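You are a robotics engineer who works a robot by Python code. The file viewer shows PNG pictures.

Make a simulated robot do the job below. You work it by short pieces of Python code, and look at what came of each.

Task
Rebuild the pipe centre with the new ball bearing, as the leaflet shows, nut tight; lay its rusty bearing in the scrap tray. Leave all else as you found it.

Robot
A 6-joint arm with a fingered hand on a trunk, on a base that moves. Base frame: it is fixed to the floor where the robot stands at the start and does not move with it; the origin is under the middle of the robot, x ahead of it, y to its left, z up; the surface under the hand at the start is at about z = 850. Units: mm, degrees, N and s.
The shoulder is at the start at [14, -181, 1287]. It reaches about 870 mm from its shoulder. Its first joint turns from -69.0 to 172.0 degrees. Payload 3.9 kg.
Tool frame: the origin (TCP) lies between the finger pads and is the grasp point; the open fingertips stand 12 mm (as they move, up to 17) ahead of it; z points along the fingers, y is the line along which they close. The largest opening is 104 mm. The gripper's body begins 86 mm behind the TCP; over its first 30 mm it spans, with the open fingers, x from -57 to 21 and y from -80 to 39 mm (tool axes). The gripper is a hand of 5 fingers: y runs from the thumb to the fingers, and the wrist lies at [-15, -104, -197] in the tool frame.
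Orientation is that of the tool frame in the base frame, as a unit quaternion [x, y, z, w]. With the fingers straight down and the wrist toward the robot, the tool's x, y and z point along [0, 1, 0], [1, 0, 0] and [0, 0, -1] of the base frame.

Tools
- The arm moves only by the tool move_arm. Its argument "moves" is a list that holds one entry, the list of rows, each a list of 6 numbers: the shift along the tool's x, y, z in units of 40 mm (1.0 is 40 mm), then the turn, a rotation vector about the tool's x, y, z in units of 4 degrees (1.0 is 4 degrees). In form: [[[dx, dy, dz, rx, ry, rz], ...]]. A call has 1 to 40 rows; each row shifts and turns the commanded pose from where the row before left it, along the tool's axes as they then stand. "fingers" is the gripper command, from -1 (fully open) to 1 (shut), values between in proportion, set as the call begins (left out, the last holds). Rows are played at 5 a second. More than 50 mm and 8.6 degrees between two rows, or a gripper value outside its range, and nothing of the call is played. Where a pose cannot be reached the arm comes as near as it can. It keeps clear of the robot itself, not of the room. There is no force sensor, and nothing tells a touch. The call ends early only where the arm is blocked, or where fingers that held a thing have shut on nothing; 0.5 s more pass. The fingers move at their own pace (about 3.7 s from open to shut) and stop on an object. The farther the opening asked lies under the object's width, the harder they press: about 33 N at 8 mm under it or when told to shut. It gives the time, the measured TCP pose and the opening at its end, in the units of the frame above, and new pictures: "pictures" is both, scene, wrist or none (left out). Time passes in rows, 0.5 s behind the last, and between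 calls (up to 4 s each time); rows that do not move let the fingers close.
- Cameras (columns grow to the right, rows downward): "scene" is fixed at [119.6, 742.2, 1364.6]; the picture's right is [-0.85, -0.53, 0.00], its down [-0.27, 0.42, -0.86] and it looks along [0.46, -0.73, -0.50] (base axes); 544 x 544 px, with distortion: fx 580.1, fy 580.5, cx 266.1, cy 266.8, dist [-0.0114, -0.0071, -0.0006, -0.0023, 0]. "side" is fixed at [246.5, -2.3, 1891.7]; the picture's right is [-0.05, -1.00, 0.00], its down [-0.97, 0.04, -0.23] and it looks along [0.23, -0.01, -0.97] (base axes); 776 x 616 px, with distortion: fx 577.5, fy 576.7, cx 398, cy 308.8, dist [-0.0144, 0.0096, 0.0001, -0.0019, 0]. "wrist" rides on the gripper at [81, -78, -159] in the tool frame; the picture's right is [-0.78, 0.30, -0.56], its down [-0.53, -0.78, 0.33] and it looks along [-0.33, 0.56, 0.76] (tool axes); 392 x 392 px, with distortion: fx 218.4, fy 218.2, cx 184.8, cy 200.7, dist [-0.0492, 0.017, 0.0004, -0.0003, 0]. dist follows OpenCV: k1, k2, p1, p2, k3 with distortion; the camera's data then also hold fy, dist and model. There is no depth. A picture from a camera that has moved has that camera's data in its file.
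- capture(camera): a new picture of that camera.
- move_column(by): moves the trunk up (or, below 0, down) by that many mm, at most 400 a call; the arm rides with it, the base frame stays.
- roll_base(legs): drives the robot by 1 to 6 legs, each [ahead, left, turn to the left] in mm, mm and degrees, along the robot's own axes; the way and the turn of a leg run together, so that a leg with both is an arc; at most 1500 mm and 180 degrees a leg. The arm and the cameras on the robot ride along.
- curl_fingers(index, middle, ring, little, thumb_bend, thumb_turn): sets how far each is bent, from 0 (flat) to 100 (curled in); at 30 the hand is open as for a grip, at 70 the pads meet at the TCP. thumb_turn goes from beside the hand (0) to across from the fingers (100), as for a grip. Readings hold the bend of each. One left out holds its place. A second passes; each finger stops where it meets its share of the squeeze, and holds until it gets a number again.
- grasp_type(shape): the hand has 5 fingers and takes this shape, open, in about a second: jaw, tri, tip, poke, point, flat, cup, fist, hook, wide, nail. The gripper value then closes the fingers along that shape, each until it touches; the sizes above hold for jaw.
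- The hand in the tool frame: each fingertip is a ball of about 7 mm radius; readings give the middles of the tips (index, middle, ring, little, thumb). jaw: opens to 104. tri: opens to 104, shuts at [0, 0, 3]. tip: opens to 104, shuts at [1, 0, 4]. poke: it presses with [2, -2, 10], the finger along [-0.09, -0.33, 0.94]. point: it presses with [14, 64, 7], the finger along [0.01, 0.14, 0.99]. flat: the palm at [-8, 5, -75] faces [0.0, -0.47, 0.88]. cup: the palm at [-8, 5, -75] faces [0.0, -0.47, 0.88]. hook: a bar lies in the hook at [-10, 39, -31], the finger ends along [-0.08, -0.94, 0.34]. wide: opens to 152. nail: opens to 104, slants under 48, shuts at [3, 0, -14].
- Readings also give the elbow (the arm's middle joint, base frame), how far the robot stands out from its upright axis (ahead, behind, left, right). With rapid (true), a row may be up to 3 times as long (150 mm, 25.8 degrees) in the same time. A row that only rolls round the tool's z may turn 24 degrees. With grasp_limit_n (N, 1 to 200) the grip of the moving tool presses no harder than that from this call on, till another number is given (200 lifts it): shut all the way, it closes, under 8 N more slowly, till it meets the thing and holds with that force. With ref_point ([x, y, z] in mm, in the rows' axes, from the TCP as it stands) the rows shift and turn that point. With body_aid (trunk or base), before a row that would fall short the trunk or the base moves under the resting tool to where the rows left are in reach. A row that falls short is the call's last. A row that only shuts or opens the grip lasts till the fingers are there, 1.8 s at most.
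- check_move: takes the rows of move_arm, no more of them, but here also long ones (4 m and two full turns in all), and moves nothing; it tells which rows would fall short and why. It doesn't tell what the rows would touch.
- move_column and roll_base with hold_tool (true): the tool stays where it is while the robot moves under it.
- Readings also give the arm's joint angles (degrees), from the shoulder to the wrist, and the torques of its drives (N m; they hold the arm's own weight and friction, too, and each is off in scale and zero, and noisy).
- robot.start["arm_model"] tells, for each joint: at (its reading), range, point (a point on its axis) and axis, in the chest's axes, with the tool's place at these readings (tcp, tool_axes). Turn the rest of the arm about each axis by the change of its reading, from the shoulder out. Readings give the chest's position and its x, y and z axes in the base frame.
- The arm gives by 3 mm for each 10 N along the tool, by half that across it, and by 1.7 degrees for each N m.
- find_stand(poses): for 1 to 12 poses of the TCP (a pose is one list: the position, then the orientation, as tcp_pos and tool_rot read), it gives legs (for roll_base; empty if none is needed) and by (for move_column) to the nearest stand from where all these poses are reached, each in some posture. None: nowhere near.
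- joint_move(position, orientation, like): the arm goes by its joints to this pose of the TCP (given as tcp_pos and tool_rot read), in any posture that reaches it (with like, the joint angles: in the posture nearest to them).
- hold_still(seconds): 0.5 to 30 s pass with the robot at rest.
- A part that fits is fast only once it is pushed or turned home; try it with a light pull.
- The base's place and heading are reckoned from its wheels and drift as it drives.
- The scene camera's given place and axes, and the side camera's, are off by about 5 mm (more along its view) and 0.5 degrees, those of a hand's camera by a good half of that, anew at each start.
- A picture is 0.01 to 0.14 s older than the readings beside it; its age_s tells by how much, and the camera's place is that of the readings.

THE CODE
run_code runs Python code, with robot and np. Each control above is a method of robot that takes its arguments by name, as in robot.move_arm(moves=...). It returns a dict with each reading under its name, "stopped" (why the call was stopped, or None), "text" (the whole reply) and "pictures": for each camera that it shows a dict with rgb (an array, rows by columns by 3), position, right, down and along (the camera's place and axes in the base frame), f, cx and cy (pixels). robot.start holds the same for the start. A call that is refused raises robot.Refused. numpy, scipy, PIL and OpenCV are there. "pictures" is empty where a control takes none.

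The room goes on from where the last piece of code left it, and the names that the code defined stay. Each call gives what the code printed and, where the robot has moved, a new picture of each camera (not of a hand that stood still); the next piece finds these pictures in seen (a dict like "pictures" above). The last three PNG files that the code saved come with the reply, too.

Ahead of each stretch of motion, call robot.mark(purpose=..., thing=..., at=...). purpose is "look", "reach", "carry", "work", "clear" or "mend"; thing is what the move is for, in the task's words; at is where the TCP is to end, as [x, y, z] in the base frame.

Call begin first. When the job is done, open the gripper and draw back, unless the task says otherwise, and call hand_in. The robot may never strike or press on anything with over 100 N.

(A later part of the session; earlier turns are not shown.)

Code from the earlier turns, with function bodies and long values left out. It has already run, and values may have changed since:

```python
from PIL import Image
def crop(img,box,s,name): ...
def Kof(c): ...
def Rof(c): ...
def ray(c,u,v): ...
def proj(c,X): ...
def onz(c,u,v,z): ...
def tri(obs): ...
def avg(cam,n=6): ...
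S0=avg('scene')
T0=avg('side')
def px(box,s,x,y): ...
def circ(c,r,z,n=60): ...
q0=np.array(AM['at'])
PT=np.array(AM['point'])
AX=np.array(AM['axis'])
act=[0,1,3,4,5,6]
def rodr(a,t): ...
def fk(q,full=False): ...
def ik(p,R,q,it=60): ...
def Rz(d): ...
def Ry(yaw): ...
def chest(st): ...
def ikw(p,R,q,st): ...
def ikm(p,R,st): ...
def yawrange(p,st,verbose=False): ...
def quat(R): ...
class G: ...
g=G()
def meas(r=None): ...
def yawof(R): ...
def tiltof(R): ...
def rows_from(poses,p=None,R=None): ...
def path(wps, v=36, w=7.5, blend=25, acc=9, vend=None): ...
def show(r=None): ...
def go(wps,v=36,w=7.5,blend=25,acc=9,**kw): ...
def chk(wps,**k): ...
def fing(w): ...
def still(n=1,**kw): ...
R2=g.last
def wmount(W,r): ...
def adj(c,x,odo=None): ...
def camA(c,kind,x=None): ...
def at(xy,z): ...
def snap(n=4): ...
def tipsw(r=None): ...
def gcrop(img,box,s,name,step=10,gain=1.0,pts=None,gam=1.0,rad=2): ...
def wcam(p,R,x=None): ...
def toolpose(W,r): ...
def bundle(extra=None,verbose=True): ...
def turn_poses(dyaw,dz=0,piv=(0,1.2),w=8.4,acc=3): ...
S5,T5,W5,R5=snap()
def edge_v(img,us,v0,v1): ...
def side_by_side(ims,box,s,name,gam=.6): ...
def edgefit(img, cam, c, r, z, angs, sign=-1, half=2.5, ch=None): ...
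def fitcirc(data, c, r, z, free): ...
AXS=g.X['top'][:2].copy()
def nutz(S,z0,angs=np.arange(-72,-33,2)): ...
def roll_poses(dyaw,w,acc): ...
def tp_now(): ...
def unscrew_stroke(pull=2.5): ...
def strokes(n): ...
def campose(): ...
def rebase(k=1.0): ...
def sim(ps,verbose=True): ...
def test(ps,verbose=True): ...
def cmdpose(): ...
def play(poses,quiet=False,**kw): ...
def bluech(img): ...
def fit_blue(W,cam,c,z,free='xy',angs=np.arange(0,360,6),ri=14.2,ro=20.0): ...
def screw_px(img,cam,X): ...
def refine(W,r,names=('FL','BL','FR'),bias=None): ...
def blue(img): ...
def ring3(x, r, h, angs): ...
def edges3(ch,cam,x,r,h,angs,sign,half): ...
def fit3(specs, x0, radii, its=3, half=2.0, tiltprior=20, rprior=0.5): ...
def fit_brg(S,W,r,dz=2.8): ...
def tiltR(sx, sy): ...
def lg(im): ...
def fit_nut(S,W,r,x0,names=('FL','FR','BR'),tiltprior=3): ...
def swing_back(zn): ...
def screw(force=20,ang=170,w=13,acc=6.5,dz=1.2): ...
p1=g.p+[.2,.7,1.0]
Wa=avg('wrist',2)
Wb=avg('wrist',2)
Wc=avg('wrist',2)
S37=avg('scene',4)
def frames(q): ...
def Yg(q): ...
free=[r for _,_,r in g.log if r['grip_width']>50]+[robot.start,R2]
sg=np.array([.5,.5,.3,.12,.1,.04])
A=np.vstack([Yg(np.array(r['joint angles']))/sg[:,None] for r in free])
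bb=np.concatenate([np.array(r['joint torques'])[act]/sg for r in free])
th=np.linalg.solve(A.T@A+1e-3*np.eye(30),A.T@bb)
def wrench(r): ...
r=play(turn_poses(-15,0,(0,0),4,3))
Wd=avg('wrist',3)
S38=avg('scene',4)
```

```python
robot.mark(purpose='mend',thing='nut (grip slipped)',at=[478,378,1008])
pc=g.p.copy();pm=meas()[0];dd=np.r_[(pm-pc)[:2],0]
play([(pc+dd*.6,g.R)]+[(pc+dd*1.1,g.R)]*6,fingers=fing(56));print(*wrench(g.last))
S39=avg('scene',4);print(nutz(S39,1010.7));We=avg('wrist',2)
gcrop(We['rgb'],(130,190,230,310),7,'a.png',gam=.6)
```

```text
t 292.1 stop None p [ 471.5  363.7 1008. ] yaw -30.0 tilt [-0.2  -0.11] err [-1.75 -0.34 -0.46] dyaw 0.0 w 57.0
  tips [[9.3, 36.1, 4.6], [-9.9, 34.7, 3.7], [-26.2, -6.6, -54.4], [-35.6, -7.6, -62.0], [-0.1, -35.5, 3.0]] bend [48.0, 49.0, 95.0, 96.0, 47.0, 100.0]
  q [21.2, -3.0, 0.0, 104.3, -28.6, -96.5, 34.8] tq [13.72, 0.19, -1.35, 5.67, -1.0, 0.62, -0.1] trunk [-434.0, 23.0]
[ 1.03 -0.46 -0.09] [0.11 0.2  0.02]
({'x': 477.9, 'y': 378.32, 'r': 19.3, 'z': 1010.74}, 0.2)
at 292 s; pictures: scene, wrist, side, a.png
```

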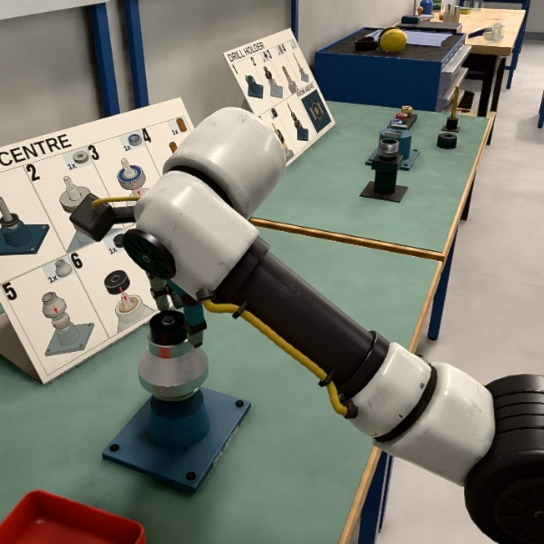

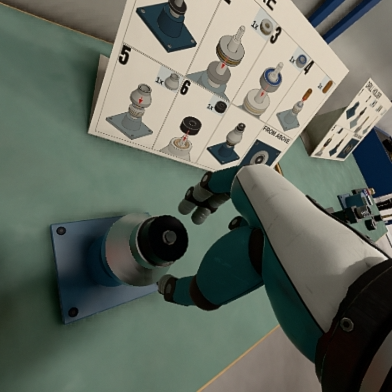

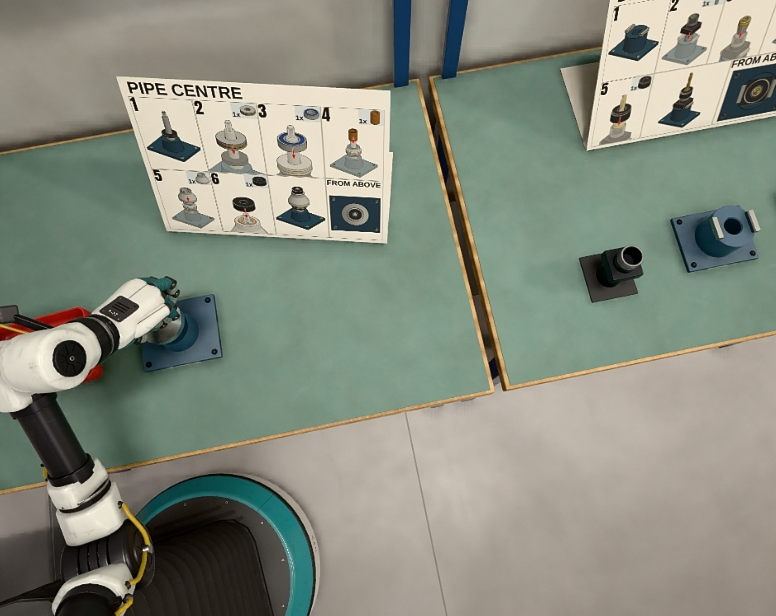

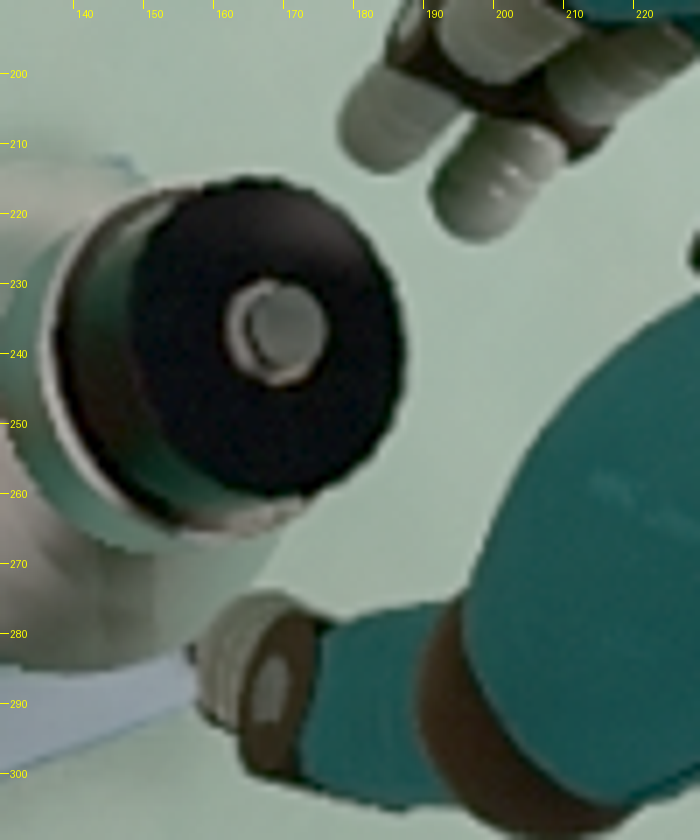

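```python
rebase(.7)
go([(at(AXS+[.2,-.2],1007.5),Ry(-15))],acc=5);e=tp_now()[0]-at(AXS,1007.5);print(e)
p1=g.p-e*.5
play([(p1,g.R)]*6,fingers=1.0,grasp_limit_n=200);print(*wrench(g.last));Wa=avg('wrist',2)
robot.mark(purpose='work',thing='nut (tighten)',at=[478,378,1007])
r=play(turn_poses(-12,0,(0,0),4,3));print(*wrench(r));Wb=avg('wrist',2)
side_by_side([Wa['rgb'],Wb['rgb']],(145,195,220,300),7,'a.png')
```

```text
t 294.1 stop None p [ 477.   377.9 1009.1] yaw -15.0 tilt [-0.21  0.27] err [-1.1  -0.22  1.6 ] dyaw 0.0 w 57.0
  tips [[9.3, 36.1, 4.6], [-9.9, 34.7, 3.7], [-26.2, -6.6, -54.4], [-35.6, -7.6, -62.0], [-0.1, -35.5, 3.0]] bend [48.0, 49.0, 95.0, 96.0, 47.0, 100.0]
  q [20.8, -1.4, 0.0, 107.1, -18.9, -94.4, 23.2] tq [13.79, 0.21, -1.48, 5.52, -0.92, 0.62, -0.16] trunk [-434.0, 23.0]
[-0.27 -0.17  1.71]
t 296.7 stop None p [ 478.4  379.1 1008.4] yaw -15.1 tilt [-0.14  0.18] err [0.17 0.9  1.76] dyaw -0.1 w 27.2
  tips [[10.0, 21.5, 4.0], [-8.0, 22.0, 3.5], [-24.9, -5.3, -65.1], [-36.9, -6.2, -69.8], [0.0, -24.3, 3.2]] bend [59.0, 59.0, 100.0, 100.0, 57.0, 100.0]
  q [20.7, -1.4, 0.0, 106.8, -19.0, -94.3, 23.3] tq [14.49, -0.5, -1.49, 6.24, -1.09, 1.09, -0.11] trunk [-434.0, 23.0]
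[1.12 1.86 1.22] [-0.35 -0.01 -0.15]
t 297.9 stop None p [ 478.6  382.3 1007.9] yaw -26.2 tilt [0.17 0.38] err [0.37 4.1  1.26] dyaw 0.8 w 23.3
  tips [[9.9, 18.8, 4.2], [-9.0, 22.1, 3.8], [-25.4, -4.6, -66.0], [-37.3, -6.1, -70.3], [-5.9, -23.7, 2.6]] bend [60.0, 59.0, 100.0, 100.0, 58.0, 100.0]
  q [22.1, -4.5, 0.0, 103.3, -27.9, -94.8, 32.2] tq [13.01, 1.26, -1.38, 5.85, -2.03, 0.18, 0.01] trunk [-434.0, 23.0]
[-1.04 -3.62 -0.19] [-0.02  0.01 -0.36]
at 298 s; pictures: scene, wrist, side, a.png
```

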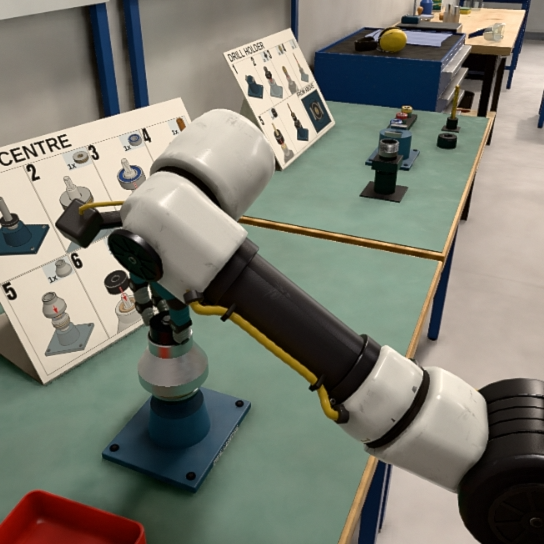

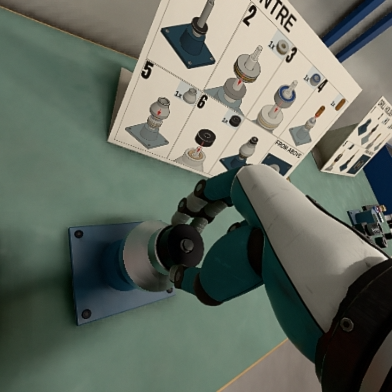

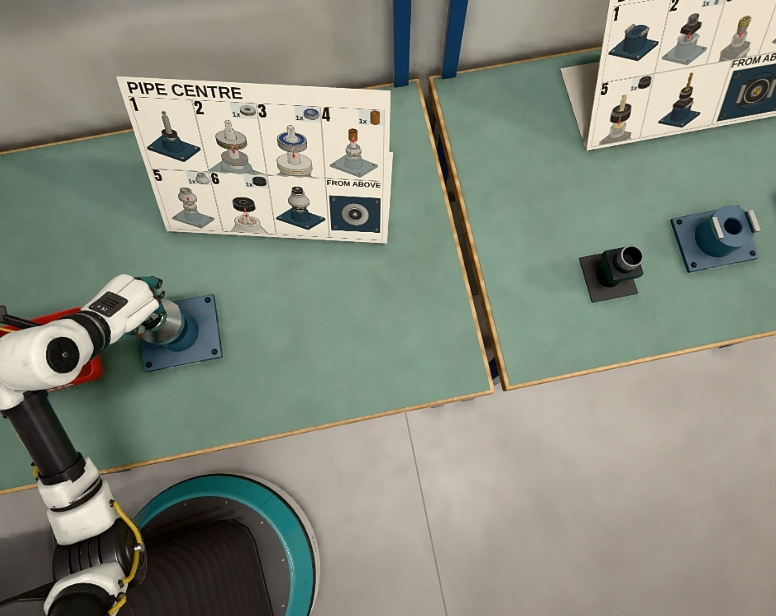

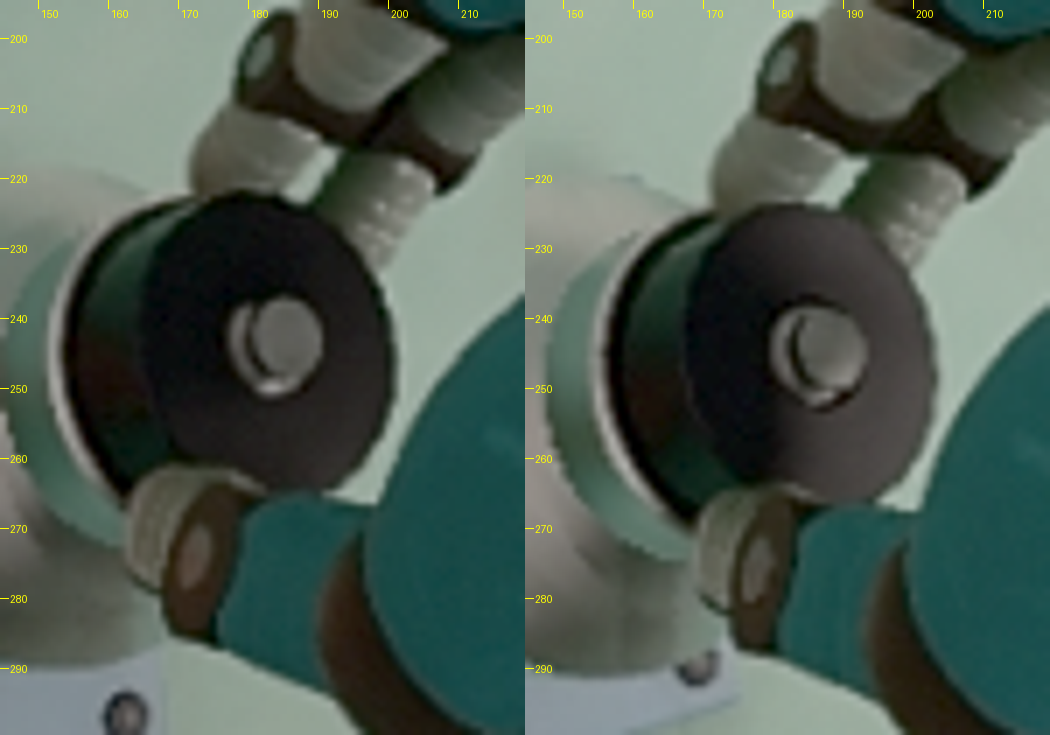

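```python
r=play(turn_poses(-10,0,(0,0),4,3));print(*wrench(r));Wc=avg('wrist',2)
side_by_side([Wb['rgb'],Wc['rgb']],(145,195,220,300),7,'a.png')
```

```text
t 299.0 stop None p [ 478.4  377.3 1007.7] yaw -36.2 tilt [0. 0.] err [ 0.17 -0.9   1.06] dyaw 0.8 w 23.3
  tips [[10.4, 20.0, 3.9], [-8.8, 19.5, 3.0], [-25.4, -4.6, -66.0], [-37.3, -6.1, -70.3], [-4.8, -24.2, 2.0]] bend [60.0, 60.0, 100.0, 100.0, 58.0, 100.0]
  q [23.7, -6.4, 0.0, 99.6, -34.8, -96.4, 40.3] tq [16.14, -2.14, -1.48, 5.97, -1.19, 0.88, 0.35] trunk [-434.0, 23.0]
[2.38 3.99 1.92] [-0.37  0.23 -0.69]
at 299 s; pictures: scene, wrist, side, a.png
```

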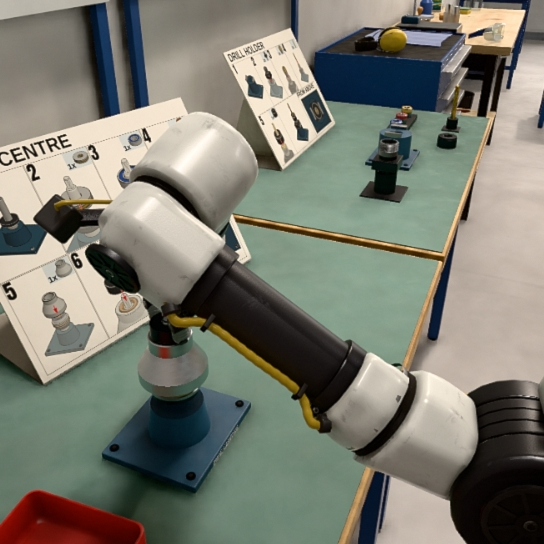

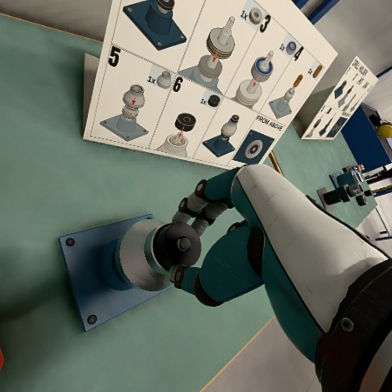

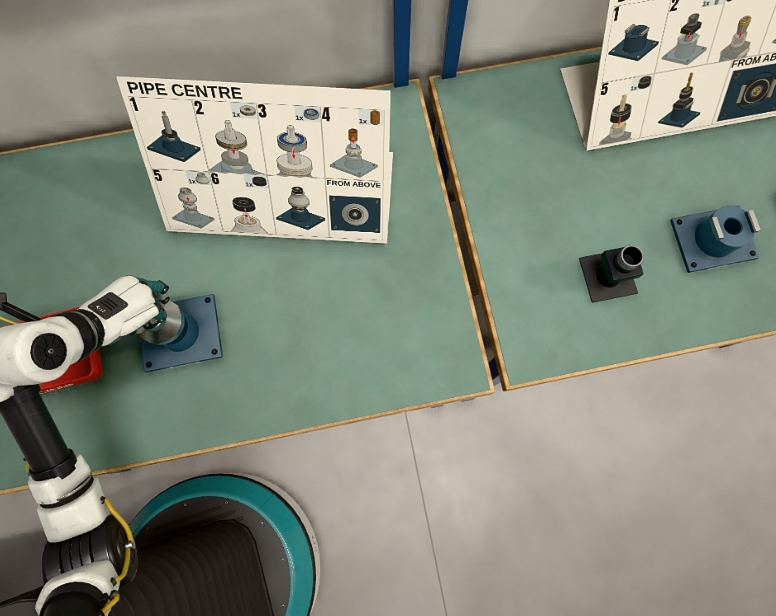

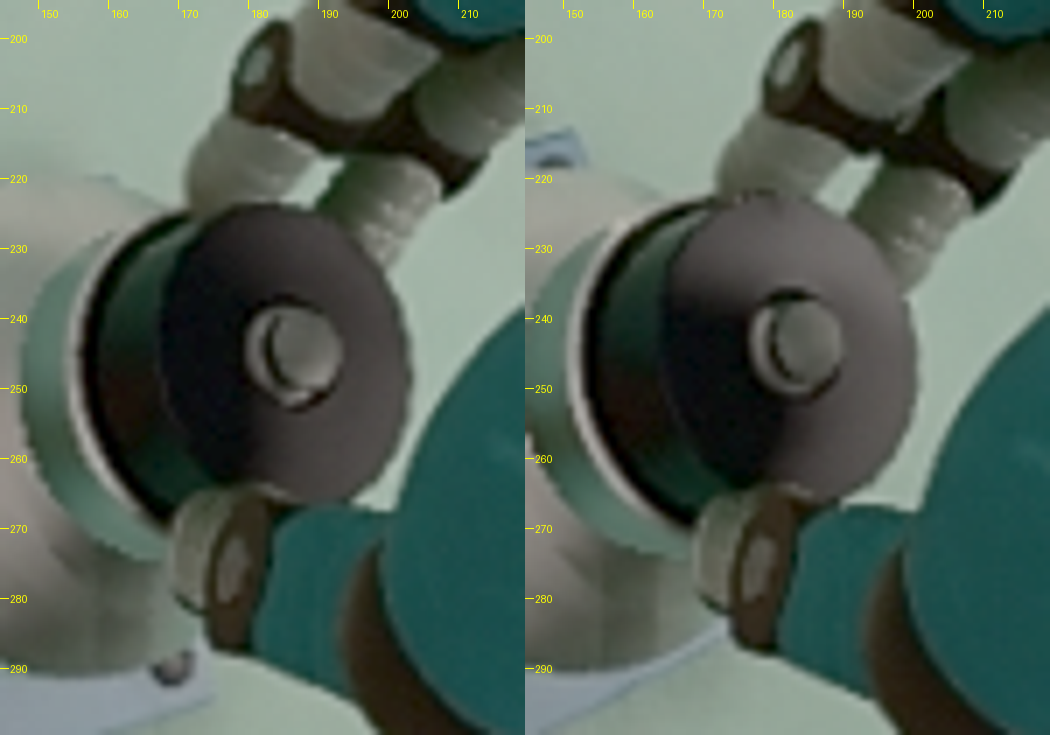

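```python
robot.mark(purpose='clear',thing='nut',at=[480,200,1070])
b=g.p[:2].copy()
ps=[(g.p,g.R)]+path([(at(b,1065),Ry(-36),20),(at([480,200],1070),Ry(-25))],blend=18)
assert test(ps,False)
play(ps,fingers=-1.0)
SF,TF,WF,RF=snap(6);print(nutz(SF,1010.7),nutz(S0,1010.7))
side_by_side([S0['rgb'],SF['rgb']],(125,300,220,420),7,'a.png')
side_by_side([T0['rgb'],TF['rgb']],(0,280,240,410),3,'b.png',gam=.8)
d=np.abs(TF['rgb'].astype(int)-T0['rgb']).max(2);Image.fromarray(np.clip(d*4,0,255).astype(np.uint8)).save('c.png')
```

```text
every row is in reach

t 304.5 stop None p [ 483.2  200.2 1069.7] yaw -25.2 tilt [-0.25 -0.03] err [ 3.2  0.2 -0.3] dyaw -0.2 w 98.5
  tips [[9.0, 58.7, 3.5], [-8.8, 58.6, 3.3], [-24.5, -6.8, -54.6], [-36.0, -7.9, -62.3], [0.0, -60.3, 1.3]] bend [30.0, 30.0, 95.0, 96.0, 34.0, 97.0]
  q [16.2, 39.3, 0.0, 113.2, 15.5, -99.9, 45.7] tq [11.63, 7.72, -1.4, 4.45, -1.28, 0.6, -0.17] trunk [-434.0, 23.0]
({'x': 477.9, 'y': 378.32, 'r': 19.3, 'z': 1010.77}, 0.25) ({'x': 477.9, 'y': 378.32, 'r': 19.3, 'z': 1010.73}, 0.28)
at 304 s; pictures: scene, wrist, side, a.png, b.png, c.png
```

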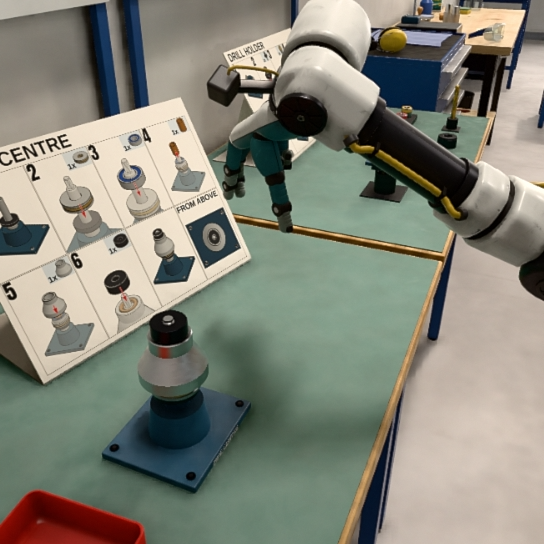

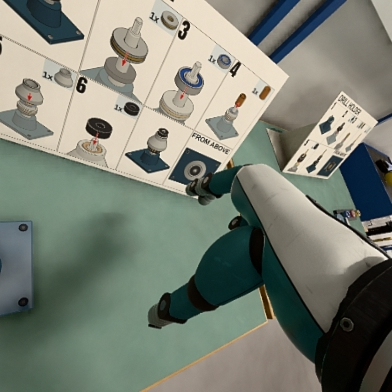

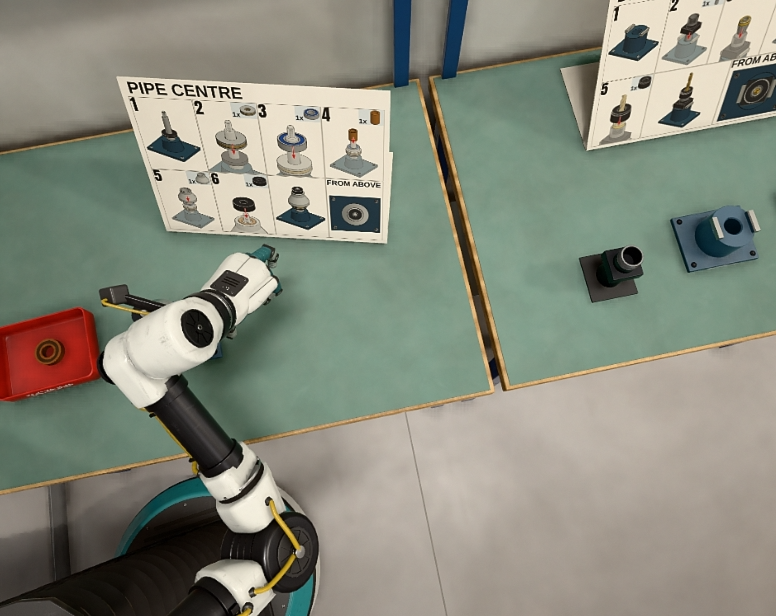

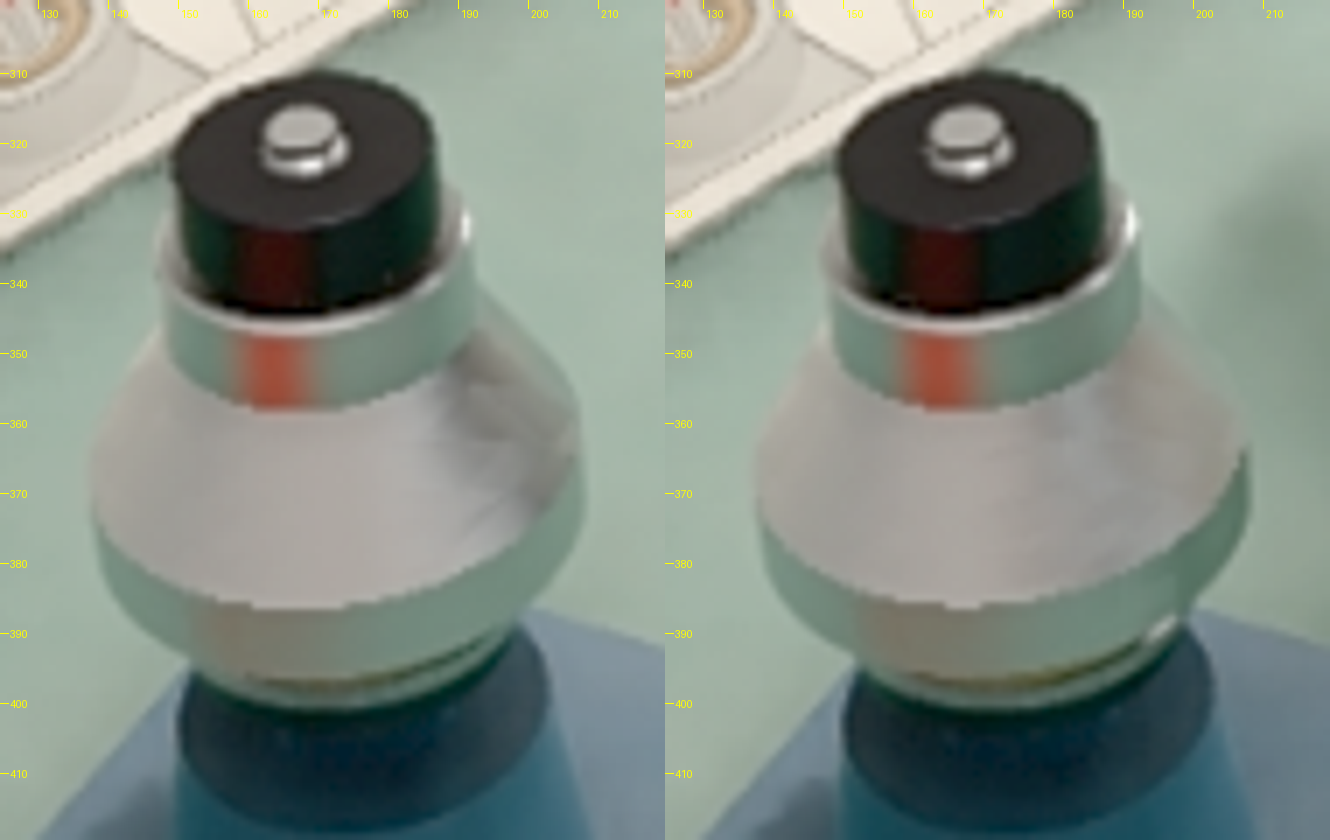

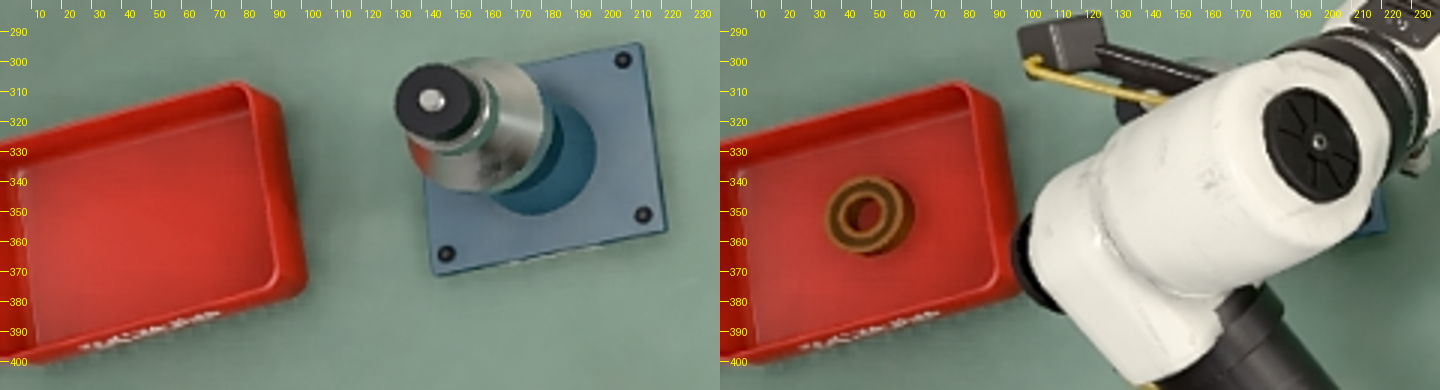

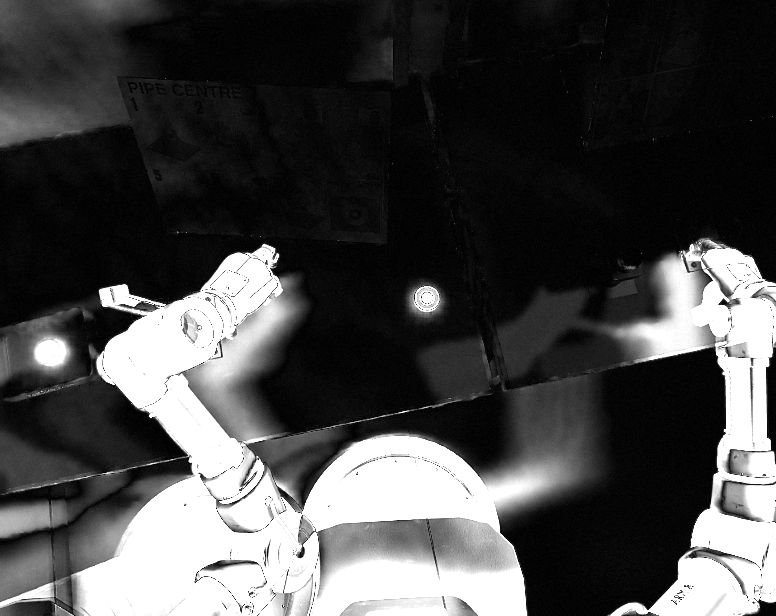

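Request:
hand_in()

```text
Handed in.
```

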